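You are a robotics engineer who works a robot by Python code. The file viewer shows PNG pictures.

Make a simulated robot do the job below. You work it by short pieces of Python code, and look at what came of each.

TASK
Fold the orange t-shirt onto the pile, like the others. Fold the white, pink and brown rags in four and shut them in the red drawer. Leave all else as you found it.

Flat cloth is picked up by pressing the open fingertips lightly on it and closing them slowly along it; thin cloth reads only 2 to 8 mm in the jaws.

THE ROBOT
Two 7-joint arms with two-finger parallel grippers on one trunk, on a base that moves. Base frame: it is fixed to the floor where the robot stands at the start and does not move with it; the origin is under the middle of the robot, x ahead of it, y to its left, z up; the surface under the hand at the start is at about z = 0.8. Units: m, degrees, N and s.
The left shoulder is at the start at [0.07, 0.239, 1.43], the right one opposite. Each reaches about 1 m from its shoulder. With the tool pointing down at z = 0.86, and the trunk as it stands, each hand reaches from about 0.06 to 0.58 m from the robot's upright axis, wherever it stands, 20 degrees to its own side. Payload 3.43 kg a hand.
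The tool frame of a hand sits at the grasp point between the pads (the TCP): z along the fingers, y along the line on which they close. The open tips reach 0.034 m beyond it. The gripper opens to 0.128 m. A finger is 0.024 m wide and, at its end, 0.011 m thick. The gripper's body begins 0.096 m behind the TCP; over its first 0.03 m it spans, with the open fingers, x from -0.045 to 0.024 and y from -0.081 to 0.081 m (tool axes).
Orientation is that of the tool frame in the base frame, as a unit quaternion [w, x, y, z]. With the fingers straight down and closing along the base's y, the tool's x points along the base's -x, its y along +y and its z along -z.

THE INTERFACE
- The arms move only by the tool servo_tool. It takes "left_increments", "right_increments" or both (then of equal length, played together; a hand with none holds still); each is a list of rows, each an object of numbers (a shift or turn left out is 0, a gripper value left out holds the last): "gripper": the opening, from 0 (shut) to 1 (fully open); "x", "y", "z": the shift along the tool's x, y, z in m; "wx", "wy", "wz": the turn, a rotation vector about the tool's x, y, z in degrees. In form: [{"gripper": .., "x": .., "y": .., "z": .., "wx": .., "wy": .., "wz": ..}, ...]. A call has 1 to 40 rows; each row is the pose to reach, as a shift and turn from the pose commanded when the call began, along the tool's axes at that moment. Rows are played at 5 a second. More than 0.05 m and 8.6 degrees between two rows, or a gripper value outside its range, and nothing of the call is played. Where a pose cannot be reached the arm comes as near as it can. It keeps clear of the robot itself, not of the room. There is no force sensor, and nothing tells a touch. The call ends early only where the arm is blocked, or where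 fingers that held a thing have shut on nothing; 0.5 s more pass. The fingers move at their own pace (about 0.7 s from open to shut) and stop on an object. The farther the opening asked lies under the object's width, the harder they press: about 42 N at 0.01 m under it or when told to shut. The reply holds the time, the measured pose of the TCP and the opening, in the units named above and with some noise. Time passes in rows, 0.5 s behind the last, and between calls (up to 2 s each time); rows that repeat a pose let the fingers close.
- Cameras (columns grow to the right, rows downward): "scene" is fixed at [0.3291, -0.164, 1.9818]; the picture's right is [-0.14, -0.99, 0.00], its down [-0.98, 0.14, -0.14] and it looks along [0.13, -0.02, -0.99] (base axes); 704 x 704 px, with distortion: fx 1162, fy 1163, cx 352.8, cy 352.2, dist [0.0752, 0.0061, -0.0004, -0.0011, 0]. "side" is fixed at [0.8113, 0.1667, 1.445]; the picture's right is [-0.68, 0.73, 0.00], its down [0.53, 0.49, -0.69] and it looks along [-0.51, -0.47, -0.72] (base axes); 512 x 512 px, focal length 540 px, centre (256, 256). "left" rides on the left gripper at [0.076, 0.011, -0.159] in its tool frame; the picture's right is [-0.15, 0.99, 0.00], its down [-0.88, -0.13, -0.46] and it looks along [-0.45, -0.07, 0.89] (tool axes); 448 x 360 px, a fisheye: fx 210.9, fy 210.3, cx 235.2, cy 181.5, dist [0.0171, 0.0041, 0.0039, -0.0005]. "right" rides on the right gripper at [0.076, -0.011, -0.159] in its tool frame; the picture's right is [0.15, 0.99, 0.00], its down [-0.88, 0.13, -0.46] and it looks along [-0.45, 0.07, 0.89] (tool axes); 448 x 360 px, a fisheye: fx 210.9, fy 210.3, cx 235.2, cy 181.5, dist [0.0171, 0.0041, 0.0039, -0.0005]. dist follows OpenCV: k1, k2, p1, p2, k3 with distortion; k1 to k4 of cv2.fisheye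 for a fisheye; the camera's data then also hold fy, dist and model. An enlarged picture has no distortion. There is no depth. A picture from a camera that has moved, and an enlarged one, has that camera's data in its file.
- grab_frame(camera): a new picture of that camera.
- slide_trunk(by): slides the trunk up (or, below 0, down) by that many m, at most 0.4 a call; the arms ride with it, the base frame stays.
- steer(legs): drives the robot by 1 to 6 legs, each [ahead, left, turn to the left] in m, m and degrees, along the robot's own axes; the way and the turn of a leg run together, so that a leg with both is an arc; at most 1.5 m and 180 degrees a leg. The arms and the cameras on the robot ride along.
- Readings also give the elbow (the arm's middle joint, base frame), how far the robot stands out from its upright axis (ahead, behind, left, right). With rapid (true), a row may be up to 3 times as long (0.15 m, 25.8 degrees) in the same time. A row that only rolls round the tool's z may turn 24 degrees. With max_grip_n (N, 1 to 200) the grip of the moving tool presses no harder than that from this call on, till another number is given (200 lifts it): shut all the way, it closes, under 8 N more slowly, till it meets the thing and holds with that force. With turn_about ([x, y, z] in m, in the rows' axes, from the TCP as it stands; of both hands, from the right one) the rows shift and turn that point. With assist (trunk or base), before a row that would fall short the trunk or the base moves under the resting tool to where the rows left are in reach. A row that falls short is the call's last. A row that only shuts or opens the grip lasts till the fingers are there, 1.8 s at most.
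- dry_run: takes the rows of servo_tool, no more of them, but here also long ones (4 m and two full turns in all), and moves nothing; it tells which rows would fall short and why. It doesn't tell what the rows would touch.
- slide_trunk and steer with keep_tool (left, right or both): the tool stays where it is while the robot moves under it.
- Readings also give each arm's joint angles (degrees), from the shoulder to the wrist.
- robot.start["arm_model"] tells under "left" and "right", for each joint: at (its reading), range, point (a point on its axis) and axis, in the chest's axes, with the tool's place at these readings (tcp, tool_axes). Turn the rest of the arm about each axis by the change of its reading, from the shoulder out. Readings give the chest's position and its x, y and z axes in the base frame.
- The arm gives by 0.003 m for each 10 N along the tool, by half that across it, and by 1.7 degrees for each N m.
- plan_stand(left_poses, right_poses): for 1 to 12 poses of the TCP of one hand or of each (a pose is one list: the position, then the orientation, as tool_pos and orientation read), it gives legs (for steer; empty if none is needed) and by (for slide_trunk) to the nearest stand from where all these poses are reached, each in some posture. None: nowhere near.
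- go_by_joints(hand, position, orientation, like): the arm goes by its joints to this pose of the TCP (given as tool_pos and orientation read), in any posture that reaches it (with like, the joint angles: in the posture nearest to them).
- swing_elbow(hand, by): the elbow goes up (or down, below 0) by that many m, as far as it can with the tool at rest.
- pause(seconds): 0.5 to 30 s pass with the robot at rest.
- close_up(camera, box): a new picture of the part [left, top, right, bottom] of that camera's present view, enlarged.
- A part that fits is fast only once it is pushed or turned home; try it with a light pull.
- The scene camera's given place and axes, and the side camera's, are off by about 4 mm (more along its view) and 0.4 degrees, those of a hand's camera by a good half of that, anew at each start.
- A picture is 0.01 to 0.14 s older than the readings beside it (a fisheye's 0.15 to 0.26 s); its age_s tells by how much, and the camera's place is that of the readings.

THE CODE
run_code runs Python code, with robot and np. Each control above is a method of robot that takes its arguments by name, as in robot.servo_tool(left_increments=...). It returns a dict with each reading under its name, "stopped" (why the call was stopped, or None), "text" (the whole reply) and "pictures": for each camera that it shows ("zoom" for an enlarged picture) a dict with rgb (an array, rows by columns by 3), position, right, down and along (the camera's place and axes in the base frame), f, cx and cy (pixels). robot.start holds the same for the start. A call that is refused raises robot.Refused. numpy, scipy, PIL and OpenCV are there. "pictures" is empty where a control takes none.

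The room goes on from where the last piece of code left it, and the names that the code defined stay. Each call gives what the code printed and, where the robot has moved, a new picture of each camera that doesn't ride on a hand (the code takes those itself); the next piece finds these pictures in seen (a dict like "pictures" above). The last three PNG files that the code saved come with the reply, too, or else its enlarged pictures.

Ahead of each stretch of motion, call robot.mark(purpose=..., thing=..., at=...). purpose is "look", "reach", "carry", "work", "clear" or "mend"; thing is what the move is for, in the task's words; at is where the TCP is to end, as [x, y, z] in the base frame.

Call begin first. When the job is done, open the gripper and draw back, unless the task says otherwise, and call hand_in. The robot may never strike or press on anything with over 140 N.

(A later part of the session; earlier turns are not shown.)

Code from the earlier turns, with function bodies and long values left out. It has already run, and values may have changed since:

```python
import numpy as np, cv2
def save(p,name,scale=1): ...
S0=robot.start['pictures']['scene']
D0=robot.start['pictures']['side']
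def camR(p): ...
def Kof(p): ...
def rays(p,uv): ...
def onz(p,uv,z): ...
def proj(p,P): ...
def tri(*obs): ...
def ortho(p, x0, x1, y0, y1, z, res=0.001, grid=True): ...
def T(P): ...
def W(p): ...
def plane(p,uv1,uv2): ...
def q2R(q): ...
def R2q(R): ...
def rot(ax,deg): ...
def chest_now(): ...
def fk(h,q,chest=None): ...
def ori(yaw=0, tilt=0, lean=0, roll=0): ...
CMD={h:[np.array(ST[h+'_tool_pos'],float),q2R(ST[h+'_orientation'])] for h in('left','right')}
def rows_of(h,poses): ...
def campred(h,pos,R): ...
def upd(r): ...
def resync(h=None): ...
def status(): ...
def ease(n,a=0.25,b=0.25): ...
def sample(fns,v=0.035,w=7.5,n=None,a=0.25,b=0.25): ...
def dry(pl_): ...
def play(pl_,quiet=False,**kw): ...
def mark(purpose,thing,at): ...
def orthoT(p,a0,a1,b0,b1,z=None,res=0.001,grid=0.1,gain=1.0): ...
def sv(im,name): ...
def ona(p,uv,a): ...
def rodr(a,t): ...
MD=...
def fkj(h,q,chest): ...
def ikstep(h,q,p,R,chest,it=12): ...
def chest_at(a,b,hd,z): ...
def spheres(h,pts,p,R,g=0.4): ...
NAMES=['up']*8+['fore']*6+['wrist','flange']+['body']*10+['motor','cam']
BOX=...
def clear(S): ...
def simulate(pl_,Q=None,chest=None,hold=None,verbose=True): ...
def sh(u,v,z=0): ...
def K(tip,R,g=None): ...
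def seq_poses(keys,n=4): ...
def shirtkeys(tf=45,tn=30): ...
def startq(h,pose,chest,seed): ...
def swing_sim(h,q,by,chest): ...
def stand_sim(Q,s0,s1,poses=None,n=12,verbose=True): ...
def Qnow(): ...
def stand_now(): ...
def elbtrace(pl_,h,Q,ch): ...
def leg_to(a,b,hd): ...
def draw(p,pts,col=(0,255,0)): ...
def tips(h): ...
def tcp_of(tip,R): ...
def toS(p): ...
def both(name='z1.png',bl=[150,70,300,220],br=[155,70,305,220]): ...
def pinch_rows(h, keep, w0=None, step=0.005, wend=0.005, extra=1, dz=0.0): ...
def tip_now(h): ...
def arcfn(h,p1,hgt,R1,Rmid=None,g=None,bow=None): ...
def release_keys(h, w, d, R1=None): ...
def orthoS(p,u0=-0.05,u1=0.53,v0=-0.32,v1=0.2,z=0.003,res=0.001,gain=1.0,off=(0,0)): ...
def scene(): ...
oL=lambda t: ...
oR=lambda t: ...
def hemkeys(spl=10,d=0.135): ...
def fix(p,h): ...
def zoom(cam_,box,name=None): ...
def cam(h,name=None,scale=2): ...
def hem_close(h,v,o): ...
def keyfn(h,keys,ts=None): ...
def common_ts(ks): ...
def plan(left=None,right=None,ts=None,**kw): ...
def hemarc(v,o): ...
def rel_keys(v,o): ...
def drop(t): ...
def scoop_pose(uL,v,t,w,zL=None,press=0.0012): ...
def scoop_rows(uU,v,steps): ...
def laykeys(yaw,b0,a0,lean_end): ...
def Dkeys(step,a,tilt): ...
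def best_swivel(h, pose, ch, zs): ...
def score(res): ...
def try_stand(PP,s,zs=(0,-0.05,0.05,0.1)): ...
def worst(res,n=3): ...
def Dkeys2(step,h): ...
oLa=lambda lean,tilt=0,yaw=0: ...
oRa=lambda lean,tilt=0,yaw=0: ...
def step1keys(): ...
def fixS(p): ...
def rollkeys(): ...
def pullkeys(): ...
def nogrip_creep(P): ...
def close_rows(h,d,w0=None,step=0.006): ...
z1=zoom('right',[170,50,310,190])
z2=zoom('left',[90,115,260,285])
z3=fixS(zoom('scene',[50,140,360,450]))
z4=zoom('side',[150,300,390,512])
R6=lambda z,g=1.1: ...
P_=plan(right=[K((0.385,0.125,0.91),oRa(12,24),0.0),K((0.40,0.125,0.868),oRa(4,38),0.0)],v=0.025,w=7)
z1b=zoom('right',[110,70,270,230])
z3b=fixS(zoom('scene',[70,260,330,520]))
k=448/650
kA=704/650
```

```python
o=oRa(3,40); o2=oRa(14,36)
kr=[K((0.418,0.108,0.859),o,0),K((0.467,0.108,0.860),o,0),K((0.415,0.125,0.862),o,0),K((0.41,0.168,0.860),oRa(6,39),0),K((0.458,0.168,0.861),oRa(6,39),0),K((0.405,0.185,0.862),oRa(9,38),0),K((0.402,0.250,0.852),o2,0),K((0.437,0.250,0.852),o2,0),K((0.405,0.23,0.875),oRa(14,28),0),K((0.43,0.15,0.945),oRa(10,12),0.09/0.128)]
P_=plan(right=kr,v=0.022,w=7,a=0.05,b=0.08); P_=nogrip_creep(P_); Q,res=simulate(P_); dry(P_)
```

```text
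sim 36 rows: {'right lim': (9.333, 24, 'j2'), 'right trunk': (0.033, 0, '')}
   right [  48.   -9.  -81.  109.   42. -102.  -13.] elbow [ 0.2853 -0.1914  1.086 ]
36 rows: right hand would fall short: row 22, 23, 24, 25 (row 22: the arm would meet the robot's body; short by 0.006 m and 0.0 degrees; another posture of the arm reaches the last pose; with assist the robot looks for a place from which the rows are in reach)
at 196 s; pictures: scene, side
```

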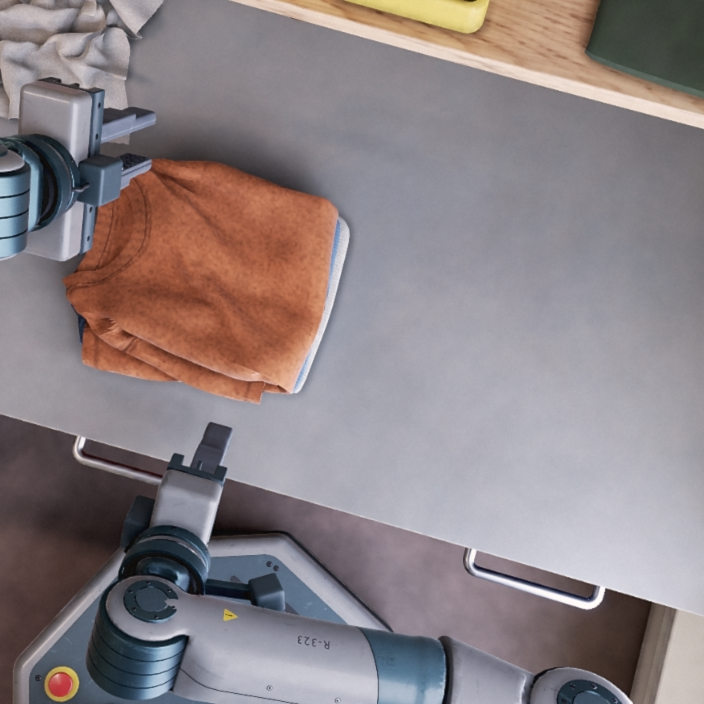

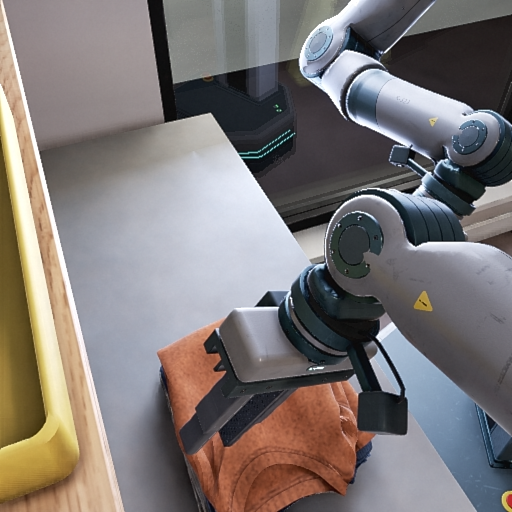

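```python
o2=oRa(28,20)
kr=[K((0.418,0.108,0.859),o,0),K((0.467,0.108,0.860),o,0),K((0.415,0.125,0.862),oRa(5,39),0),K((0.41,0.165,0.860),oRa(10,36),0),K((0.458,0.165,0.861),oRa(11,36),0),K((0.405,0.185,0.862),oRa(18,29),0),K((0.402,0.250,0.846),o2,0),K((0.433,0.250,0.846),o2,0),K((0.405,0.235,0.875),oRa(26,18),0),K((0.43,0.15,0.945),oRa(15,10),0.09/0.128)]
P_=plan(right=kr,v=0.022,w=7,a=0.05,b=0.08); P_=nogrip_creep(P_); Q,res=simulate(P_); d=dry(P_)
if 'every row' in d['text']:
    mark('mend','orange t-shirt',T(P_['right'][-1][0]))
    r=play(P_)
    z1b=zoom('right',[90,40,290,240]); z3b=fixS(zoom('scene',[50,140,360,450]))
    sv(np.hstack([R6(z1b),R6(z3b)]),'z1.png')
```

```text
sim 36 rows: {'right trunk': (0.033, 0, ''), 'arms': (0.049, 25, 'body/body')}
   right [ 53.  -6. -83. 109.  50. -93. -10.] elbow [ 0.2976 -0.2252  1.1106]
36 rows: every row is in reach
t 204.0 stopped None robot [0.0017 0.0997] -26.8 chest z 1.3596
  left tcp [0.613  0.2638 0.9903] cmd [0.613  0.265  0.9904] rerr 0.3 w 0.03 elb [0.4147 0.6182 1.241 ] [20.1, 74.7, -44.3, 135.7, 33.3, -74.3, -0.5]
  right tcp [0.4243 0.1515 0.9803] cmd [0.4241 0.152  0.9802] rerr 0.3 w 0.0899 elb [ 0.2945 -0.2199  1.103 ] [51.9, -6.7, -82.5, 108.4, 48.4, -94.5, -10.7]
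at 204 s; pictures: scene, side, z1.png
```

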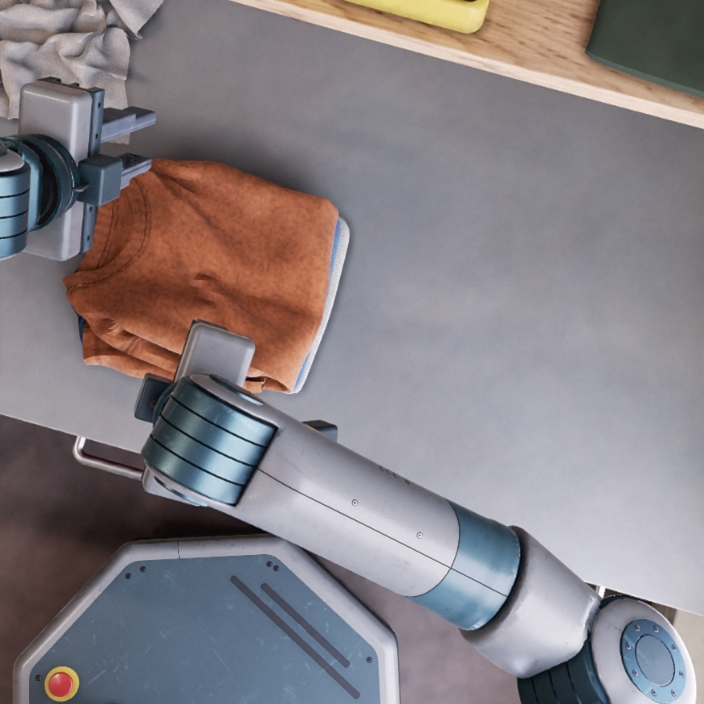

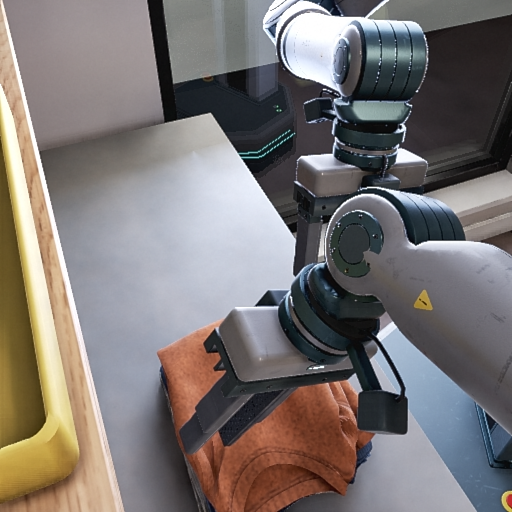

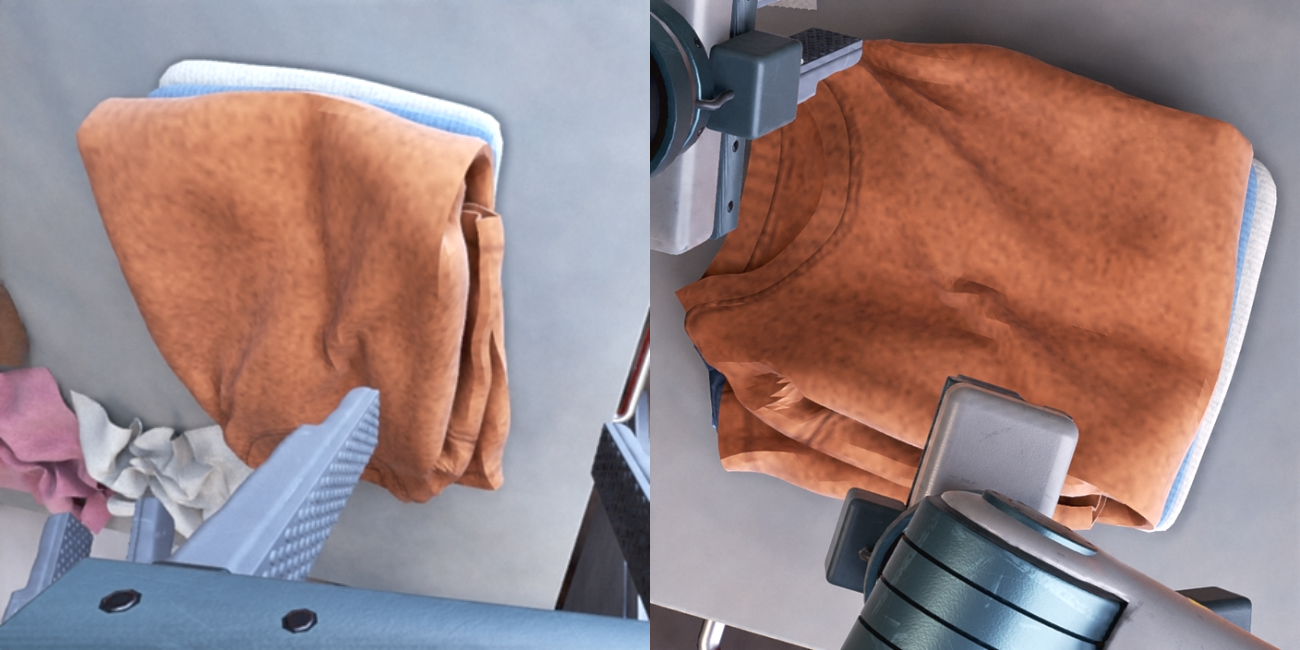

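```python
gp=0.11/0.128; o=oRa(18,0)
kr=[K((0.53,0.095,0.925),oRa(16,4),gp),K((0.548,0.082,0.905),o,gp),K((0.548,0.082,0.856),o,gp),K((0.547,0.10,0.90),o,gp),K((0.545,0.138,0.90),oRa(22,0),gp),K((0.545,0.142,0.857),oRa(22,0),gp),K((0.535,0.125,0.915),oRa(20,3),gp),K((0.47,0.02,0.96),oRa(10,8),0.5)]
P_=plan(right=kr,v=0.025,w=7,a=0.08,b=0.1); Q,res=simulate(P_); d=dry(P_)
if 'every row' in d['text'] and res['arms'][0]>0.005:
    mark('work','orange t-shirt',T(P_['right'][-1][0]))
    r=play(P_)
    z1b=zoom('right',[100,80,300,280]); z3b=fixS(zoom('scene',[50,140,360,450]))
    sv(np.hstack([R6(z1b),R6(z3b)]),'z1.png')
print(T(onz(D0,[(400,335),(485,392),(512,372)],0.29)))
```

```text
sim 30 rows: {'right lim': (12.79, 18, 'j2')}
   right [ 58.   5. -77. 109.  58. -95. -21.] elbow [ 0.2849 -0.3116  1.1398]
30 rows: every row is in reach
t 210.6 stopped None robot [0.0017 0.0997] -26.8 chest z 1.3588
  left tcp [0.6131 0.2639 0.9902] cmd [0.613  0.265  0.9904] rerr 0.3 w 0.03 elb [0.4147 0.6182 1.241 ] [20.1, 74.9, -44.2, 135.7, 33.5, -74.2, -0.5]
  right tcp [0.4649 0.0248 0.9952] cmd [0.4653 0.025  0.9951] rerr 0.3 w 0.0633 elb [ 0.2879 -0.3105  1.14  ] [58.4, 4.5, -77.7, 108.9, 57.4, -95.5, -20.6]
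[[ 0.0083 -0.1311  0.29  ]
 [-0.0866  0.0881  0.29  ]
 [-0.1839  0.0695  0.29  ]]
at 211 s; pictures: scene, side, z1.png
```

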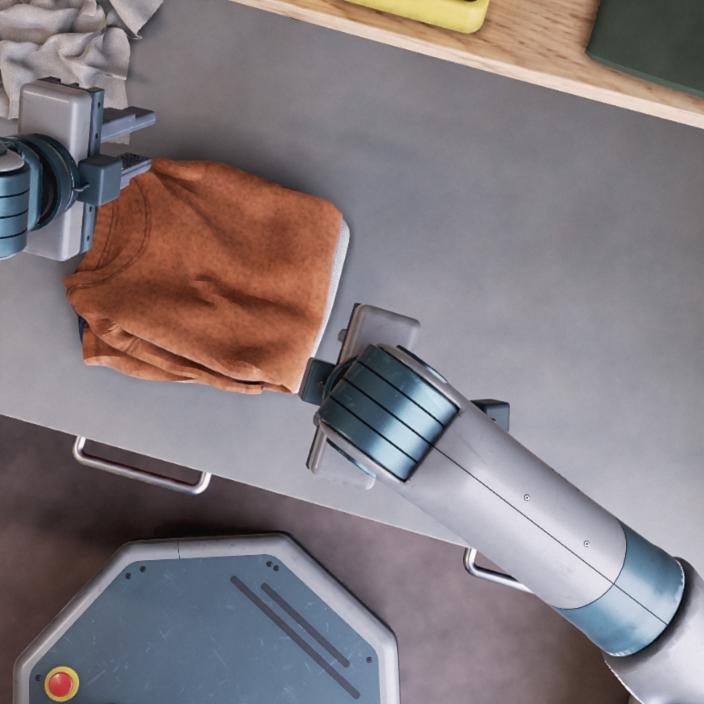

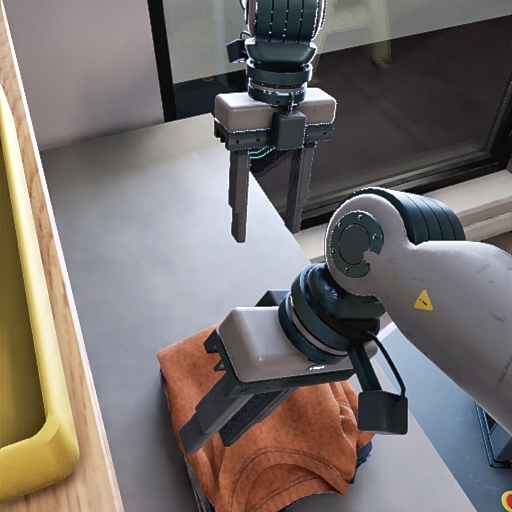

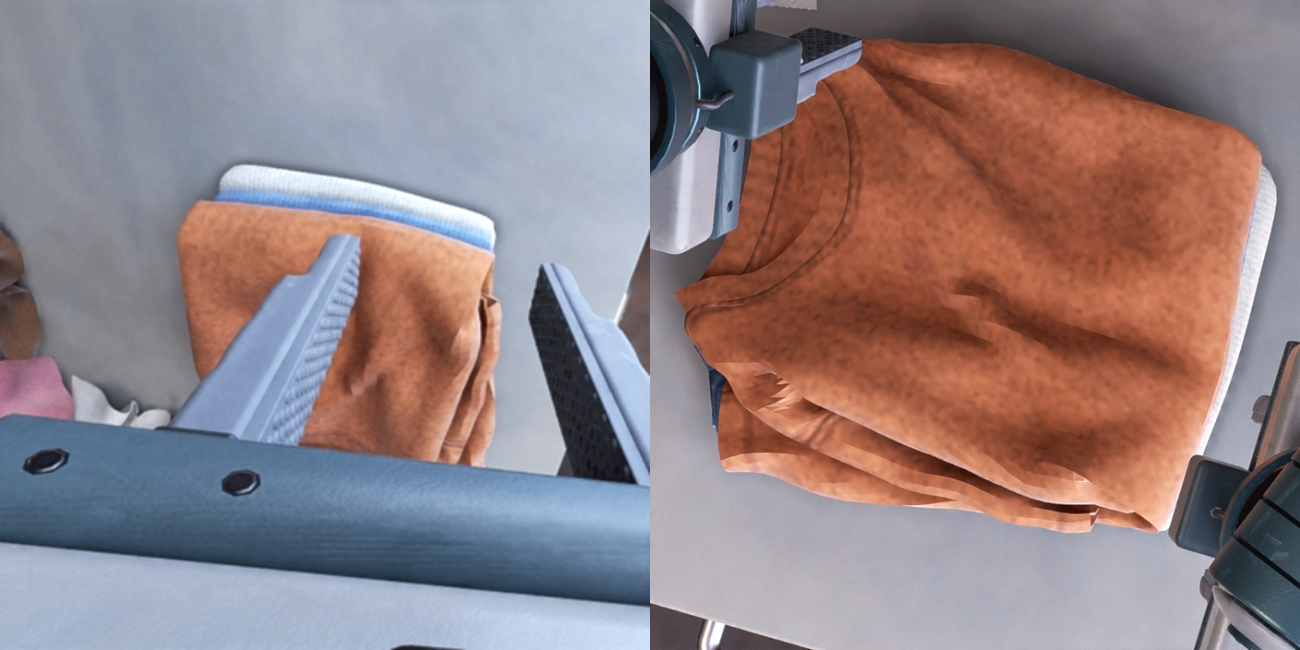

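```python
def ride(Q,s0,s1,n=8):
    mn={}
    for s in np.linspace(0,1,n+1):
        ch=chest_at(*(np.array(s0)*(1-s)+np.array(s1)*s))
        for h in Q:
            p,R,pts,J=fkj(h,Q[h],ch)
            for k,(d,w) in clear(spheres(h,pts,p,R)).items():
                if d<mn.get(h+' '+k,(0.06,))[0]: mn[h+' '+k]=(round(float(d),3),w,round(float(s),2))
    print('ride',mn); return {h:fkj(h,Q[h],ch)[:2] for h in Q}
BOX['pile']=([0.435,0.06,0.8],[0.652,0.32,0.885])
s1=(0.0,-0.04,0,1.36); ps=ride(Qnow(),stand_now(),s1); print({h:T(ps[h][0]) for h in ps})
CM0={h:list(v) for h,v in CMD.items()}
CMD={h:list(ps[h]) for h in ps}
oH=oLa(0,15)
P_=plan(left=[K((0.37,0.30,0.93),oLa(-3,20,10)),K((0.315,0.217,0.82),oH)],right=[K((0.42,-0.05,0.95),oRa(5,14,10)),K((0.46,-0.25,0.95),ori(0,20,0,-45))])
Q,res=simulate(P_,Qnow(),chest_at(*s1))
Q,res=simulate(dict(left=seq_poses([K((0.315,0.217,0.82),oH),K((0.342,0.217,0.705),oH),K((0.05,0.217,0.705),oLa(0,5))],6)),Q,chest_at(*s1))
CMD=CM0
```

```text
ride {}
{'left': array([0.4697, 0.3734, 0.9917]), 'right': array([0.4426, 0.1005, 0.9967])}
sim 15 rows: {'left ik': (-0.058, 7, ''), 'left lim': (3.232, 14, 'j4'), 'right lim': (3.263, 10, 'j4'), 'right wall': (0.027, 8, 'up'), 'right glass': (-0.023, 14, 'up')}
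   left [ 18.  57. -72. 141.  18. -85. -12.] elbow [0.1559 0.5441 1.1193]
   right [  42.   45.  -64.  139.   40. -102.   31.] elbow [ 0.2935 -0.5626  1.1293]
sim 12 rows: {'left lim': (6.444, 0, 'j4'), 'left table': (0.028, 5, 'body'), 'left pile': (0.042, 5, 'body')}
   left [-10.  56. -84. 131. -11. -75.  -0.] elbow [0.0229 0.536  1.0971]
at 211 s; pictures: none, as the robot has not moved
```

```python
def ragseq():
    oS=lambda t,y=0:ori(y,t)
    L=[K((0.48,-0.05,0.81),oS(25)),K((0.50,-0.04,1.0),oS(25)),K((0.45,-0.04,1.11),oS(25)),K((0.56,-0.04,0.98),oS(15)),K((0.67,-0.04,0.85),oS(20)),K((0.56,-0.04,0.92),oS(25)),K((0.42,-0.04,0.81),oS(30))]
    R_=[K((0.66,-0.2,0.81),oS(25)),K((0.52,-0.3,1.0),oS(25)),K((0.45,-0.31,1.11),oS(25)),K((0.56,-0.31,0.98),oS(15)),K((0.67,-0.31,0.85),oS(20)),K((0.56,-0.31,0.92),oS(25)),K((0.42,-0.31,0.81),oS(30))]
    return L,R_
for s2 in((-0.02,-0.08,0,1.42),(-0.02,-0.06,-8,1.42)):
  for byl,byr in((-0.08,-0.06),(-0.14,-0.1)):
    print('=====',s2,byl,byr)
    s0=stand_now(); s1=s0[:3]+(s2[3],)
    Q=stand_sim(Qnow(),s0,s1,verbose=False); Q=stand_sim(Q,s1,s2); ch=chest_at(*s2)
    Q['left']=swing_sim('left',Q['left'],byl,ch)[0]; Q['right']=swing_sim('right',Q['right'],byr,ch)[0]
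    P_=plan(left=[K((0.40,0.26,0.93),oLa(-3,20)),K((0.315,0.217,0.82),oH)],right=[K((0.48,-0.1,0.95),ori(0,14,5,-55)),K((0.5,-0.25,0.93),ori(0,20,0,0))])
    Q,res=simulate(P_,Q,ch)
    Q,res=simulate(dict(left=seq_poses([K((0.315,0.217,0.82),oH),K((0.342,0.217,0.705),oH),K((0.07,0.217,0.705),oLa(0,5)),K((0.2,0.25,0.83),oLa(0,10)),K((0.45,0.33,0.93),ori(0,25,0,45)),K((0.668,0.33,0.81),ori(-20,30)),K((0.73,0.1,0.83),ori(-20,35)),K((0.68,-0.12,0.83),ori(-10,30)),K((0.48,-0.05,0.81),ori(0,25))],4)),Q,ch)
    L,R_=ragseq(); Q,res=simulate(dict(left=seq_poses(L,3),right=seq_poses(R_,3)),Q,ch)
```

```text
===== (-0.02, -0.08, 0, 1.42) -0.08 -0.06
   left [ 37.  55. -53. 107.  45. -62. -41.] elb [0.2229 0.4961 1.2189] min b 0.496 err 0.0000
   right [ 51.   8. -77. 106.  46. -95.  -2.] elb [ 0.3871 -0.3467  1.1583] min b -0.347 err 0.0001
   {}
sim 20 rows: {'left lim': (7.961, 12, 'j4'), 'right lim': (5.017, 9, 'j6')}
   left [-11.  48. -34. 129.  18. -79. -39.] elbow [0.016  0.4649 1.1199]
   right [  16.   19.  -31.  121.   15. -107.   38.] elbow [ 0.1874 -0.4451  1.034 ]
sim 32 rows: {'left lim': (6.983, 11, 'j4'), 'left table': (0.028, 3, 'body'), 'left pile': (0.033, 19, 'body'), 'left trunk': (0.033, 31, ''), 'arms': (0.029, 28, 'wrist/body')}
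   left [  2.  -2. -31. 104. -14. -85.  30.] elbow [0.0888 0.1245 0.9941]
sim 18 rows: {'left ik': (-0.144, 5, ''), 'left lim': (7.244, 8, 'j2'), 'left trunk': (-0.05, 5, ''), 'right ik': (-0.032, 5, ''), 'right lim': (3.113, 3, 'j6'), 'right wall': (0.025, 10, 'fore'), 'right glass': (-0.06, 5, 'up')}
   left [-13.  -8. -25. 113. -24. -75.  20.] elbow [-0.0207  0.0853  1.0028]
   right [ 12.  45. -62. 121.   3. -73.  69.] elbow [ 0.1298 -0.6002  1.1057]
===== (-0.02, -0.08, 0, 1.42) -0.14 -0.1
   left [ 37.  55. -53. 107.  45. -62. -41.] elb [0.2229 0.4961 1.2189] min b 0.496 err 0.0000
   right [ 51.   8. -77. 106.  46. -95.  -2.] elb [ 0.3871 -0.3467  1.1583] min b -0.347 err 0.0001
   {}
sim 20 rows: {'left lim': (7.96, 12, 'j4'), 'right lim': (3.233, 9, 'j6')}
   left [-20.  32. -15. 129.  16. -85. -60.] elbow [-0.0513  0.3794  1.0648]
   right [  14.   15.  -27.  121.   11. -108.   32.] elbow [ 0.1748 -0.4189  1.0222]
sim 32 rows: {'left lim': (3.421, 27, 'j2'), 'left table': (0.028, 3, 'body'), 'left pile': (0.033, 19, 'body'), 'left trunk': (-0.084, 31, ''), 'arms': (0.029, 28, 'wrist/body')}
   left [ -5. -18. -15. 104. -24. -78.   9.] elbow [0.043  0.0159 1.0155]
sim 18 rows: {'left ik': (-0.11, 5, ''), 'left lim': (3.572, 2, 'j6'), 'left trunk': (-0.074, 0, ''), 'right ik': (-0.032, 5, ''), 'right lim': (3.638, 4, 'j4'), 'right wall': (0.021, 10, 'fore'), 'right glass': (-0.06, 4, 'up')}
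   left [-15. -11. -23. 113. -24. -74.  17.] elbow [-0.0287  0.0652  1.0082]
   right [ 14.  45. -64. 121.   3. -73.  72.] elbow [ 0.139  -0.6039  1.1116]
===== (-0.02, -0.06, -8, 1.42) -0.08 -0.06
   left [ 29.  65. -50. 113.  42. -59. -32.] elb [0.2514 0.5233 1.2503] min b 0.523 err 0.0000
   right [ 52.   3. -79. 102.  47. -94.  -8.] elb [ 0.3555 -0.3425  1.1624] min b -0.342 err 0.0000
   {}
sim 20 rows: {'left lim': (4.098, 11, 'j4'), 'right lim': (6.357, 9, 'j6')}
   left [-19.  51. -31. 132.  14. -77. -30.] elbow [0.0583 0.4948 1.1427]
   right [  19.   14.  -34.  116.   14. -106.   32.] elbow [ 0.1651 -0.4154  1.0333]
sim 32 rows: {'left lim': (5.114, 12, 'j4'), 'left table': (0.028, 3, 'body'), 'left pile': (0.033, 19, 'body'), 'arms': (0.029, 28, 'wrist/body')}
   left [  1.   3. -32. 107. -13. -88.  39.] elbow [0.1195 0.1665 0.9925]
sim 18 rows: {'left ik': (-0.148, 5, ''), 'left lim': (6.206, 1, 'j6'), 'left trunk': (-0.013, 17, ''), 'right lim': (3.89, 5, 'j4'), 'right wall': (0.044, 9, 'fore'), 'right glass': (-0.06, 5, 'up')}
   left [-14.  -4. -25. 115. -25. -78.  29.] elbow [0.0022 0.1313 0.9995]
   right [ 20.  42. -68. 117.   7. -71.  65.] elbow [ 0.1048 -0.5849  1.106 ]
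===== (-0.02, -0.06, -8, 1.42) -0.14 -0.1
   left [ 29.  65. -50. 113.  42. -59. -32.] elb [0.2514 0.5233 1.2503] min b 0.523 err 0.0000
   right [ 52.   3. -79. 102.  47. -94.  -8.] elb [ 0.3555 -0.3425  1.1624] min b -0.342 err 0.0000
   {}
sim 20 rows: {'left lim': (4.097, 11, 'j4'), 'right lim': (3.048, 8, 'j6')}
   left [-27.  37. -15. 132.  14. -82. -48.] elbow [-0.014   0.4353  1.0978]
   right [  15.    7.  -25.  116.    7. -108.   21.] elbow [ 0.1468 -0.3606  1.0155]
sim 32 rows: {'left lim': (5.111, 12, 'j4'), 'left table': (0.028, 3, 'body'), 'left pile': (0.033, 19, 'body'), 'left trunk': (-0.035, 31, ''), 'arms': (0.029, 28, 'wrist/body')}
   left [ -5. -11. -17. 107. -21. -82.  21.] elbow [0.0645 0.0792 1.0002]
sim 18 rows: {'left ik': (-0.163, 5, ''), 'left lim': (7.967, 9, 'j6'), 'left trunk': (-0.055, 5, ''), 'right lim': (3.892, 5, 'j4'), 'right wall': (0.039, 9, 'fore'), 'right glass': (-0.06, 5, 'up')}
   left [-16. -10. -20. 115. -26. -75.  22.] elbow [-0.0175  0.095   1.0084]
   right [ 23.  43. -72. 117.   7. -70.  68.] elbow [ 0.1152 -0.5899  1.1139]
at 211 s; pictures: none, as the robot has not moved
```

```python
oS=lambda t,y=0,l=0:ori(y,t,l)
def ragseq(bl=-0.045,br=-0.315):
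    def f(b): return [K((0.56,b,1.0),oS(45)),K((0.67,b,1.11),oS(55)),K((0.62,b,0.98),oS(50)),K((0.41,b,0.82),oS(35)),K((0.55,b,0.88),oS(35)),K((0.69,b,0.80),oS(35)),K((0.56,b,0.91),oS(38)),K((0.42,b,0.81),oS(35))]
    return [K((0.48,-0.05,0.81),oS(30))]+f(bl),[K((0.66,-0.2,0.81),oS(30))]+f(br)
for s2 in((-0.06,-0.12,0,1.36),(-0.08,-0.12,0,1.34)):
  for byl,byr in((-0.06,-0.03),(-0.12,-0.08)):
    print('=====',s2,byl,byr)
    s0=stand_now(); s1=s0[:3]+(s2[3],)
    Q=stand_sim(Qnow(),s0,s1,verbose=False); Q=stand_sim(Q,s1,s2); ch=chest_at(*s2)
    Q['left']=swing_sim('left',Q['left'],byl,ch)[0]; Q['right']=swing_sim('right',Q['right'],byr,ch)[0]
    P_=plan(left=[K((0.40,0.26,0.93),oLa(-3,20)),K((0.315,0.217,0.82),oH)],right=[K((0.5,-0.1,0.95),ori(0,20,5,-55)),K((0.55,-0.28,0.93),ori(0,30,0,0))])
    Q,res=simulate(P_,Q,ch)
    Q,res=simulate(dict(left=seq_poses([K((0.315,0.217,0.82),oH),K((0.342,0.217,0.705),oH),K((0.07,0.217,0.705),oLa(0,5)),K((0.2,0.25,0.83),oLa(0,10)),K((0.45,0.33,0.95),ori(0,25,0,45)),K((0.668,0.33,0.81),ori(-20,30)),K((0.85,0.32,0.81),ori(0,45)),K((0.73,0.1,0.86),ori(-10,35)),K((0.68,-0.12,0.83),ori(-10,30)),K((0.48,-0.05,0.81),ori(0,30))],4)),Q,ch)
    L,R_=ragseq(); Q,res=simulate(dict(left=seq_poses(L,3),right=seq_poses(R_,3)),Q,ch)
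```

```text
===== (-0.06, -0.12, 0, 1.36) -0.06 -0.03
   left [ 42.  56. -48. 102.  54. -66. -50.] elb [0.1986 0.4612 1.1831] min b 0.461 err 0.0000
   right [ 58.   2. -73.  98.  51. -97.  -4.] elb [ 0.3774 -0.3417  1.1422] min b -0.342 err 0.0002
   {}
sim 20 rows: {'left lim': (7.842, 13, 'j4'), 'right lim': (8.111, 8, 'j6'), 'right glass': (0.023, 19, 'up')}
   left [ -3.  58. -34. 132.  30. -80. -37.] elbow [0.0223 0.4714 1.1143]
   right [  30.   24.  -41.  117.   18. -100.   47.] elbow [ 0.2286 -0.5167  1.0271]
sim 36 rows: {'left ik': (-0.011, 11, ''), 'left lim': (4.925, 10, 'j4'), 'left table': (0.028, 3, 'body'), 'left pile': (0.002, 23, 'cam')}
   left [ 12.  10. -40. 111.  -4. -91.  41.] elbow [0.1186 0.1765 0.9492]
sim 24 rows: {'left lim': (13.205, 2, 'j6'), 'left pile': (0.035, 17, 'body'), 'right glass': (-0.043, 11, 'up')}
   left [  3.  14. -44. 120. -13. -88.  45.] elbow [0.0553 0.1995 0.9409]
   right [  6.  34. -46. 125.  -0. -81.  55.] elbow [ 0.0674 -0.5804  0.9968]
===== (-0.06, -0.12, 0, 1.36) -0.12 -0.08
   left [ 42.  56. -48. 102.  54. -66. -50.] elb [0.1986 0.4612 1.1831] min b 0.461 err 0.0000
   right [ 58.   2. -73.  98.  51. -97.  -4.] elb [ 0.3774 -0.3417  1.1422] min b -0.342 err 0.0002
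   {}
sim 20 rows: {'left lim': (7.84, 13, 'j4'), 'right lim': (3.137, 7, 'j6')}
   left [-14.  41. -12. 132.  28. -91. -56.] elbow [-0.0391  0.3942  1.0333]
   right [  23.   16.  -29.  117.   11. -103.   34.] elbow [ 0.1998 -0.4594  0.9893]
sim 36 rows: {'left ik': (-0.011, 11, ''), 'left lim': (4.924, 11, 'j4'), 'left table': (0.028, 3, 'body'), 'left pile': (0.002, 23, 'cam'), 'left trunk': (0.035, 35, '')}
   left [  3.  -3. -24. 111. -14. -87.  21.] elbow [0.0596 0.0808 0.9356]
sim 24 rows: {'left pile': (0.035, 17, 'body'), 'left trunk': (0.022, 11, ''), 'right glass': (0.016, 11, 'up')}
   left [ -7.  -1. -28. 120. -19. -82.  24.] elbow [-0.0182  0.0984  0.932 ]
   right [ -3.  25. -32. 125.  -2. -81.  40.] elbow [ 0.0159 -0.5229  0.9632]
===== (-0.08, -0.12, 0, 1.34) -0.06 -0.03
   left [ 45.  54. -47.  99.  55. -68. -53.] elb [0.195  0.4528 1.1656] min b 0.453 err 0.0000
   right [ 61.   1. -72.  96.  53. -97.  -6.] elb [ 0.3666 -0.3392  1.1388] min b -0.339 err 0.0002
   {}
sim 20 rows: {'left lim': (8.371, 14, 'j4'), 'right lim': (7.85, 9, 'j6'), 'right glass': (0.028, 19, 'up')}
   left [  0.  57. -32. 132.  34. -83. -38.] elbow [0.0167 0.4681 1.0909]
   right [  33.   24.  -40.  115.   20. -101.   46.] elbow [ 0.2288 -0.5119  1.0191]
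sim 36 rows: {'left ik': (-0.014, 23, ''), 'left lim': (3.366, 11, 'j4'), 'left table': (0.028, 3, 'body'), 'left pile': (0.002, 23, 'cam')}
   left [ 14.   9. -38. 111.  -3. -93.  39.] elbow [0.1158 0.1653 0.9328]
sim 24 rows: {'left lim': (12.057, 2, 'j6'), 'left pile': (0.035, 17, 'body'), 'right glass': (-0.04, 11, 'up')}
   left [  5.  12. -42. 120. -11. -90.  42.] elbow [0.0524 0.188  0.9212]
   right [  9.  34. -45. 125.   3. -84.  53.] elbow [ 0.0687 -0.5781  0.9796]
===== (-0.08, -0.12, 0, 1.34) -0.12 -0.08
   left [ 45.  54. -47.  99.  55. -68. -53.] elb [0.195  0.4528 1.1656] min b 0.453 err 0.0000
   right [ 61.   1. -72.  96.  53. -97.  -6.] elb [ 0.3666 -0.3392  1.1388] min b -0.339 err 0.0002
   {}
sim 20 rows: {'left lim': (8.369, 14, 'j4'), 'right lim': (3.258, 7, 'j6')}
   left [-10.  38.  -9. 132.  29. -96. -59.] elbow [-0.0397  0.3793  0.9993]
   right [  28.   16.  -30.  115.   13. -104.   35.] elbow [ 0.2066 -0.4638  0.9857]
sim 36 rows: {'left ik': (-0.014, 23, ''), 'left lim': (3.364, 11, 'j4'), 'left table': (0.028, 3, 'body'), 'left pile': (0.002, 23, 'cam'), 'left trunk': (0.018, 35, '')}
   left [  5.  -8. -20. 111. -15. -89.  16.] elbow [0.0538 0.0507 0.9215]
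sim 24 rows: {'left lim': (12.308, 5, 'j2'), 'left pile': (0.035, 17, 'body'), 'left trunk': (-0.007, 11, ''), 'right glass': (0.009, 11, 'up')}
   left [ -6.  -6. -23. 120. -19. -84.  17.] elbow [-0.0258  0.0645  0.9145]
   right [  2.  26. -33. 125.   0. -84.  41.] elbow [ 0.0266 -0.5295  0.9478]
at 211 s; pictures: none, as the robot has not moved
```

```python
import inspect
print(NAMES)
s=scene(); sd=robot.grab_frame(camera='side')['pictures']['side']
sv(s['rgb'],'s.png'); sv(cv2.resize(sd['rgb'],None,fx=1.5,fy=1.5,interpolation=cv2.INTER_CUBIC),'sd.png')
l=cam('left'); r_=cam('right'); sv(cv2.resize(np.hstack([l['rgb'],r_['rgb']]),None,fx=1.7,fy=1.7,interpolation=cv2.INTER_CUBIC),'h.png')
status()
```

```text
['up', 'up', 'up', 'up', 'up', 'up', 'up', 'up', 'fore', 'fore', 'fore', 'fore', 'fore', 'fore', 'wrist', 'flange', 'body', 'body', 'body', 'body', 'body', 'body', 'body', 'body', 'body', 'body', 'motor', 'cam']
t 210.6 stopped None robot [0.0017 0.0997] -26.8 chest z 1.3588
  left tcp [0.6131 0.2639 0.9902] cmd [0.613  0.265  0.9904] rerr 0.3 w 0.03 elb [0.4147 0.6182 1.241 ] [20.1, 74.9, -44.2, 135.7, 33.5, -74.2, -0.5]
  right tcp [0.4649 0.0248 0.9952] cmd [0.4653 0.025  0.9951] rerr 0.3 w 0.0633 elb [ 0.2879 -0.3105  1.14  ] [58.4, 4.5, -77.7, 108.9, 57.4, -95.5, -20.6]
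at 211 s; pictures: s.png, sd.png, h.png
```

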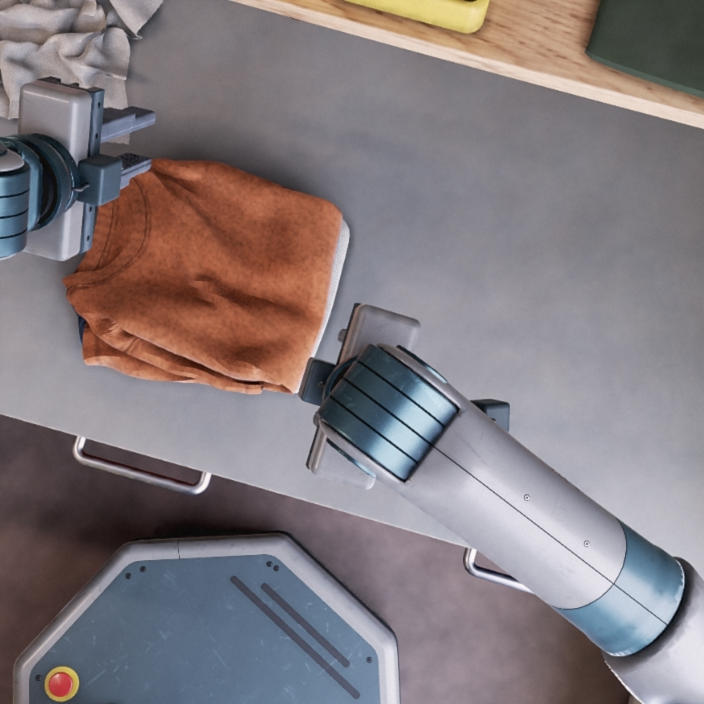

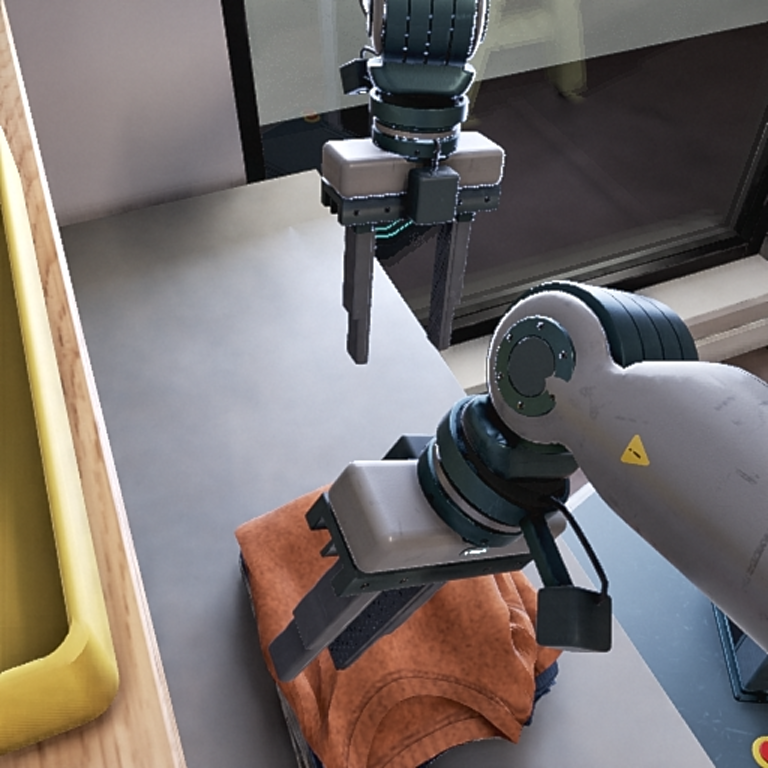

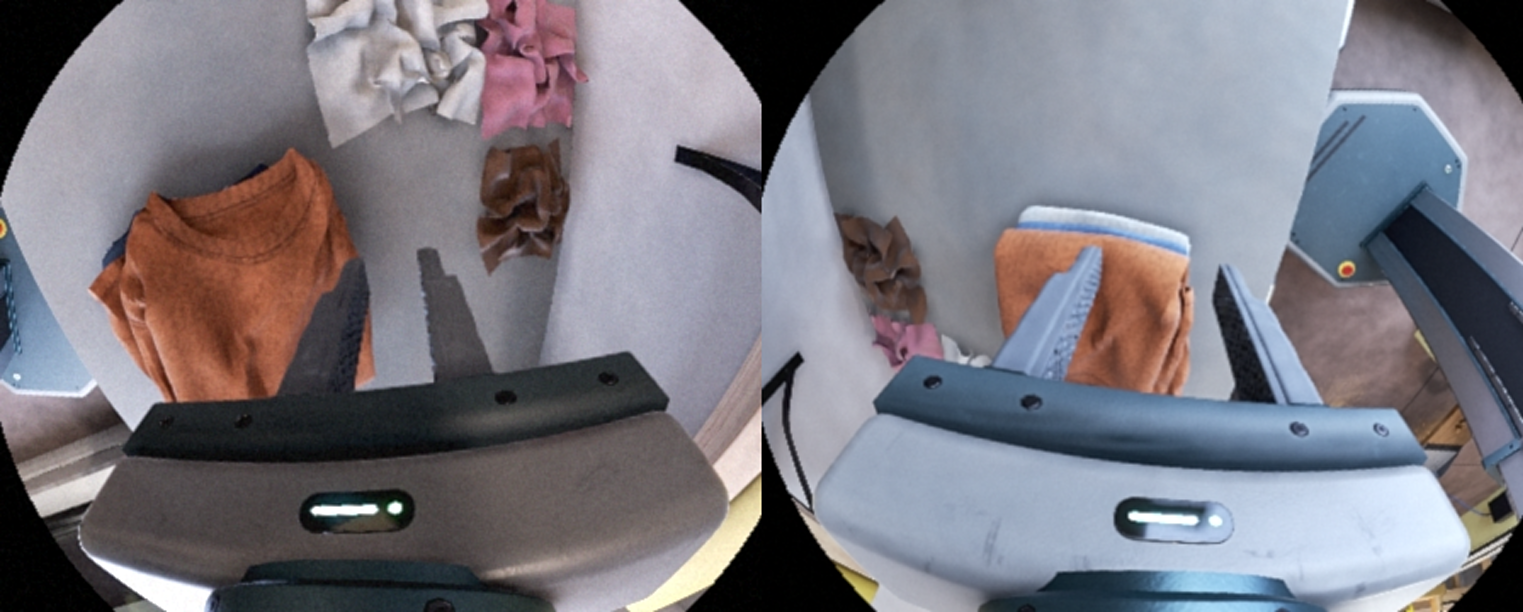

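```python
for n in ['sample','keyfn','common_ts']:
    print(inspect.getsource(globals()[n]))
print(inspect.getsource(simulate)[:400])
s0=stand_now(); S1=(-0.06,-0.10,0,s0[3])
Q1=stand_sim(Qnow(),s0,S1)
ch=chest_at(*S1)
keysL=[(T(CMD['left'][0]),CMD['left'][1]),(tcp_of((0.45,0.235,0.955),oLa(0,20)),oLa(0,20)),(tcp_of((0.33,0.217,0.88),oLa(0,15)),oLa(0,15)),(tcp_of((0.315,0.217,0.80),oLa(0,15)),oLa(0,15)),(tcp_of((0.342,0.217,0.705),oLa(0,15)),oLa(0,15)),(tcp_of((0.2,0.217,0.705),oLa(0,8)),oLa(0,8)),(tcp_of((0.08,0.217,0.705),oLa(0,0)),oLa(0,0))]
for by in (0,-0.08):
    Q=dict(Q1)
    if by: Q['left'],_=swing_sim('left',Q1['left'],by,ch)
    P={'left':seq_poses(keysL,5)}
    simulate(P,Q,ch); print(elbtrace(P,'left',Q,ch)[4::5])
```

```text
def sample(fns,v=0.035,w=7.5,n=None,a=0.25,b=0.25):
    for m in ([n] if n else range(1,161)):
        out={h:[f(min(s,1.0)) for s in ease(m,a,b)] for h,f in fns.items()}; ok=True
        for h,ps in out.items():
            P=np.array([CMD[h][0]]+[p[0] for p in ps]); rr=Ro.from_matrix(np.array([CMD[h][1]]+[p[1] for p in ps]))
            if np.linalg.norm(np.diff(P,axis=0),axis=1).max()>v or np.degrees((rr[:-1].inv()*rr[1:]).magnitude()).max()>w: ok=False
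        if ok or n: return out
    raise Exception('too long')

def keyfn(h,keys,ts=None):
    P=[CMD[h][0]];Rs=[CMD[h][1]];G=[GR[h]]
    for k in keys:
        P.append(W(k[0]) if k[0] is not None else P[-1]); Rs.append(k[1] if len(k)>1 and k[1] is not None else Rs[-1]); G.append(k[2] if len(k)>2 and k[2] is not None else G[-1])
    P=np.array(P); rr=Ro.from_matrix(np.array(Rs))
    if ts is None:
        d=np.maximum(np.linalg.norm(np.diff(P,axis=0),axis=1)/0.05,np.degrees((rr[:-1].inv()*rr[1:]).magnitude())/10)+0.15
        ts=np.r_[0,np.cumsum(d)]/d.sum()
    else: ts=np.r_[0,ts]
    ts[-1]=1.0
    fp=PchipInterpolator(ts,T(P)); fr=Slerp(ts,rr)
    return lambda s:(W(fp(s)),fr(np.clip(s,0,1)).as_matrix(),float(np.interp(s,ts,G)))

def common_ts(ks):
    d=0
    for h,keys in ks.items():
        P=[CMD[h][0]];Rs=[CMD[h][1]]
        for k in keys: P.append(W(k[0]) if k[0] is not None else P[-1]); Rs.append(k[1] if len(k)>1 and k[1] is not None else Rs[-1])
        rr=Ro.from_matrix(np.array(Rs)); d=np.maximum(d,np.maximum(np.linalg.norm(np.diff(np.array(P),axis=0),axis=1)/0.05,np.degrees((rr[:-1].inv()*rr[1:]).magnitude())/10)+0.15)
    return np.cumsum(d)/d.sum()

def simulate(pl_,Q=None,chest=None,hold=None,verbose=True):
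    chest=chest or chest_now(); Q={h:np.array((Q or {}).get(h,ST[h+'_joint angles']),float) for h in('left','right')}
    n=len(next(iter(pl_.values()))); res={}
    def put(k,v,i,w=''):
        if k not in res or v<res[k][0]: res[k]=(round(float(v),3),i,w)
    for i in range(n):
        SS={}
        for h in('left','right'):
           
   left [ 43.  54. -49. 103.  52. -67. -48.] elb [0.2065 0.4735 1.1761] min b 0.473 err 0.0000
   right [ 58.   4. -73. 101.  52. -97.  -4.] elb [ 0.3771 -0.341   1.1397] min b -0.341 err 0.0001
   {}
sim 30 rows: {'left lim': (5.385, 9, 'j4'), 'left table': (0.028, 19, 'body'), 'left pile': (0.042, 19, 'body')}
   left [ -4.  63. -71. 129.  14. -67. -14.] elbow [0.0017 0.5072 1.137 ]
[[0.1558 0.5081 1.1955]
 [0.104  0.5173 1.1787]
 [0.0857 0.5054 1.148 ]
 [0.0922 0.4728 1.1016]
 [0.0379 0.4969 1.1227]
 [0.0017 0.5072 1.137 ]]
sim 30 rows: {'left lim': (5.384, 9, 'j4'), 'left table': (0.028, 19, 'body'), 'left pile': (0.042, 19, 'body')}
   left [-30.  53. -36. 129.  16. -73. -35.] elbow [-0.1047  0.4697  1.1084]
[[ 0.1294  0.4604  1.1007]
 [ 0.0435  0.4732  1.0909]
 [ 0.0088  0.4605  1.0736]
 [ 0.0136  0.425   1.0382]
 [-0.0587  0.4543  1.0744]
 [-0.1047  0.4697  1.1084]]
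at 211 s; pictures: none, as the robot has not moved
```

```python
ps=ride(Qnow(),s0,S1)
print({h:T(ps[h][0]) for h in ps})
Q=Qnow()
def kk(tip,R): return (tcp_of(tip,R),R)
keysL=[(T(ps['left'][0]),ps['left'][1]),kk((0.335,0.25,0.90),oLa(0,20,8)),kk((0.315,0.217,0.80),oLa(0,15)),kk((0.342,0.217,0.705),oLa(0,15)),kk((0.2,0.217,0.705),oLa(0,8)),kk((0.08,0.217,0.705),oLa(0,0))]
keysR=[(T(ps['right'][0]),ps['right'][1]),kk((0.42,-0.1,0.96),oRa(5,12,10)),kk((0.44,-0.26,0.96),oRa(0,15))]+[kk((0.44,-0.26,0.96),oRa(0,15))]*3
P={'left':seq_poses(keysL,5),'right':seq_poses(keysR,5)}
Q2,_=simulate(P,Q,ch); print(elbtrace(P,'left',Q,ch)[4::5]); print(elbtrace(P,'right',Q,ch)[4::5])
print(MD['left']['rng'])
```

```text
ride {}
{'left': array([0.4097, 0.3134, 0.9905]), 'right': array([0.3826, 0.0405, 0.9955])}
sim 25 rows: {'left ik': (-0.005, 4, ''), 'left lim': (3.569, 3, 'j4'), 'left table': (0.028, 14, 'body'), 'left pile': (0.042, 14, 'body'), 'right lim': (14.096, 6, 'j6'), 'right wall': (0.029, 5, 'up'), 'right glass': (-0.05, 24, 'up')}
   left [ -6.  63. -69. 129.  14. -68. -15.] elbow [-0.0043  0.5062  1.1357]
   right [ 56.  40. -73. 130.  51. -99.  -9.] elbow [ 0.3006 -0.5901  1.1695]
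[[ 0.0807  0.5322  1.2008]
 [ 0.0811  0.504   1.1438]
 [ 0.087   0.471   1.0976]
 [ 0.0321  0.4956  1.1201]
 [-0.0043  0.5062  1.1357]]
[[ 0.3582 -0.4575  1.1405]
 [ 0.3006 -0.5901  1.1695]
 [ 0.3006 -0.5901  1.1695]
 [ 0.3006 -0.5901  1.1695]
 [ 0.3006 -0.5901  1.1695]]
[[ -66.  170.]
 [ -23.  147.]
 [-147.  147.]
 [   2.  144.]
 [-164.  164.]
 [-115.  115.]
 [-172.  172.]]
at 211 s; pictures: none, as the robot has not moved
```

```python
BOX['drawer']=([0.10,0.0,0.55],[0.37,0.43,0.60])
def cycle(bl=-0.02,br=-0.29):
    L=[kk((0.50,-0.03,0.80),oLa(0,15)),kk((0.50,-0.03,0.80),oLa(0,15)),kk((0.66,bl,1.10),oLa(0,50)),kk((0.69,bl,1.07),oLa(0,50)),kk((0.41,bl,0.805),oLa(0,15)),kk((0.70,bl,0.80),oLa(0,25)),kk((0.55,bl,0.90),oLa(0,25)),kk((0.41,bl,0.81),oLa(0,15)),kk((0.42,-0.02,0.82),oLa(-10,10)),kk((0.35,0.2,0.86),oLa(-10,10)),kk((0.25,0.3,0.66),oLa(-10,0))]
    R=[kk((0.5,-0.2,0.90),oRa(5,15)),kk((0.66,-0.2,0.80),oRa(0,25,-30)),kk((0.66,br,1.10),oRa(0,50)),kk((0.69,br,1.07),oRa(0,50)),kk((0.41,br,0.805),oRa(0,15)),kk((0.70,br,0.80),oRa(0,25)),kk((0.55,br,0.90),oRa(0,25)),kk((0.41,br,0.81),oRa(0,15)),kk((0.42,-0.16,0.82),oRa(10,10)),kk((0.35,0.06,0.86),oRa(10,10)),kk((0.25,0.16,0.66),oRa(10,0))]
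    return L,R
for S in [(-0.06,-0.10,0,1.359),(-0.06,-0.06,0,1.359),(-0.06,-0.06,-8,1.359),(-0.06,-0.08,8,1.359)]:
    ch=chest_at(*S); Qs=stand_sim(Qnow(),s0,S,verbose=False)
    for byl,byr in [(-0.06,-0.05),(-0.06,-0.09)]:
        Q={'left':swing_sim('left',Qs['left'],byl,ch)[0],'right':swing_sim('right',Qs['right'],byr,ch)[0]}
        L,R=cycle()
        L=[(T(CMD['left'][0]),CMD['left'][1]),kk((0.6,0.1,0.93),oLa(0,25))]+L; R=[(T(CMD['right'][0]),CMD['right'][1]),kk((0.5,-0.2,0.90),oRa(5,15))]+R
        P={'left':seq_poses(L,4),'right':seq_poses(R,4)}
        print(S,byl,byr); simulate(P,Q,ch); e=elbtrace(P,'right',Q,ch); print('   R elb min b',e[:,1].min().round(3),'min z',e[:,2].min().round(3))
```

```text
(-0.06, -0.1, 0, 1.359) -0.06 -0.05
sim 48 rows: {'left lim': (12.73, 22, 'j6'), 'left table': (0.019, 47, 'body'), 'left shelf': (0.049, 19, 'body'), 'right lim': (9.113, 47, 'j2'), 'right table': (0.019, 47, 'body'), 'right shelf': (0.049, 19, 'body'), 'right wall': (0.027, 19, 'fore'), 'right glass': (-0.06, 23, 'up'), 'right trunk': (0.034, 47, ''), 'arms': (0.029, 11, 'body/body')}
   left [ -7.  56. -36. 103.  51. -58. -60.] elbow [0.0013 0.4849 1.104 ]
   right [ 24. -14. -83.  68.  24. -75. -10.] elbow [ 0.179  -0.2051  0.9889]
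   R elb min b -0.601 min z 0.989
(-0.06, -0.1, 0, 1.359) -0.06 -0.09
sim 48 rows: {'left lim': (12.73, 22, 'j6'), 'left table': (0.019, 47, 'body'), 'left shelf': (0.049, 19, 'body'), 'right lim': (4.178, 0, 'j6'), 'right table': (0.019, 47, 'body'), 'right shelf': (0.049, 19, 'body'), 'right wall': (0.041, 19, 'fore'), 'right glass': (-0.042, 35, 'up'), 'right trunk': (0.016, 47, ''), 'arms': (0.029, 11, 'body/body')}
   left [ -7.  56. -36. 103.  51. -58. -60.] elbow [0.0013 0.4849 1.104 ]
   right [ 19. -15. -75.  68.  18. -77. -16.] elbow [ 0.1501 -0.1993  0.979 ]
   R elb min b -0.582 min z 0.976
(-0.06, -0.06, 0, 1.359) -0.06 -0.05
sim 48 rows: {'left lim': (11.235, 22, 'j6'), 'left table': (0.019, 47, 'body'), 'left shelf': (0.049, 19, 'body'), 'right lim': (10.006, 0, 'j6'), 'right table': (0.019, 47, 'body'), 'right shelf': (0.049, 19, 'body'), 'right wall': (0.043, 19, 'fore'), 'right glass': (-0.051, 35, 'up'), 'arms': (0.029, 11, 'body/body')}
   left [ -6.  53. -37. 106.  46. -61. -56.] elbow [0.003  0.5089 1.0836]
   right [ 24.  -8. -82.  76.  24. -77. -10.] elbow [ 0.1807 -0.2074  0.977 ]
   R elb min b -0.591 min z 0.977
(-0.06, -0.06, 0, 1.359) -0.06 -0.09
sim 48 rows: {'left lim': (11.235, 22, 'j6'), 'left table': (0.019, 47, 'body'), 'left shelf': (0.049, 19, 'body'), 'right lim': (5.048, 0, 'j6'), 'right table': (0.019, 47, 'body'), 'right shelf': (0.049, 19, 'body'), 'right glass': (-0.037, 35, 'up'), 'right trunk': (0.038, 47, ''), 'arms': (0.029, 11, 'body/body')}
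   left [ -6.  53. -37. 106.  46. -61. -56.] elbow [0.003  0.5089 1.0836]
   right [ 19.  -9. -76.  76.  19. -79. -15.] elbow [ 0.1533 -0.2019  0.9671]
   R elb min b -0.577 min z 0.967
(-0.06, -0.06, -8, 1.359) -0.06 -0.05
sim 48 rows: {'left lim': (8.379, 43, 'j4'), 'left table': (0.019, 47, 'body'), 'left shelf': (0.049, 19, 'body'), 'right lim': (9.612, 47, 'j2'), 'right table': (0.019, 47, 'body'), 'right shelf': (0.049, 19, 'body'), 'right glass': (-0.036, 35, 'up'), 'right trunk': (0.032, 47, ''), 'arms': (0.029, 11, 'body/body')}
   left [-15.  60. -37. 108.  46. -51. -46.] elbow [0.0579 0.5306 1.1301]
   right [ 23. -13. -86.  70.  25. -76. -15.] elbow [ 0.1543 -0.1997  0.9845]
   R elb min b -0.576 min z 0.984
(-0.06, -0.06, -8, 1.359) -0.06 -0.09
sim 48 rows: {'left lim': (8.379, 43, 'j4'), 'left table': (0.019, 47, 'body'), 'left shelf': (0.049, 19, 'body'), 'right lim': (4.61, 0, 'j6'), 'right table': (0.019, 47, 'body'), 'right shelf': (0.049, 19, 'body'), 'right glass': (-0.009, 35, 'up'), 'right trunk': (0.009, 47, ''), 'arms': (0.029, 11, 'body/body')}
   left [-15.  60. -37. 108.  46. -51. -46.] elbow [0.0579 0.5306 1.1301]
   right [ 17. -14. -77.  70.  17. -79. -22.] elbow [ 0.1184 -0.1888  0.9723]
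   R elb min b -0.549 min z 0.97
(-0.06, -0.08, 8, 1.359) -0.06 -0.05
sim 48 rows: {'left lim': (12.621, 35, 'j6'), 'left table': (0.019, 47, 'body'), 'left shelf': (0.049, 19, 'body'), 'right lim': (8.832, 0, 'j6'), 'right table': (0.019, 47, 'body'), 'right shelf': (0.049, 19, 'body'), 'right wall': (0.02, 19, 'fore'), 'right glass': (-0.06, 21, 'up'), 'arms': (0.029, 11, 'body/body')}
   left [  1.  47. -38. 101.  47. -69. -66.] elbow [-0.0363  0.4668  1.0522]
   right [ 24.  -5. -79.  77.  23. -78.  -5.] elbow [ 0.2063 -0.2119  0.9748]
   R elb min b -0.608 min z 0.975
(-0.06, -0.08, 8, 1.359) -0.06 -0.09
sim 48 rows: {'left lim': (12.621, 35, 'j6'), 'left table': (0.019, 47, 'body'), 'left shelf': (0.049, 19, 'body'), 'right lim': (4.939, 0, 'j6'), 'right table': (0.019, 47, 'body'), 'right shelf': (0.049, 19, 'body'), 'right wall': (0.027, 19, 'fore'), 'right glass': (-0.06, 35, 'up'), 'arms': (0.029, 11, 'body/body')}
   left [  1.  47. -38. 101.  47. -69. -66.] elbow [-0.0363  0.4668  1.0522]
   right [ 21.  -6. -74.  77.  20. -79.  -9.] elbow [ 0.1849 -0.2095  0.9669]
   R elb min b -0.6 min z 0.967
at 211 s; pictures: none, as the robot has not moved
```

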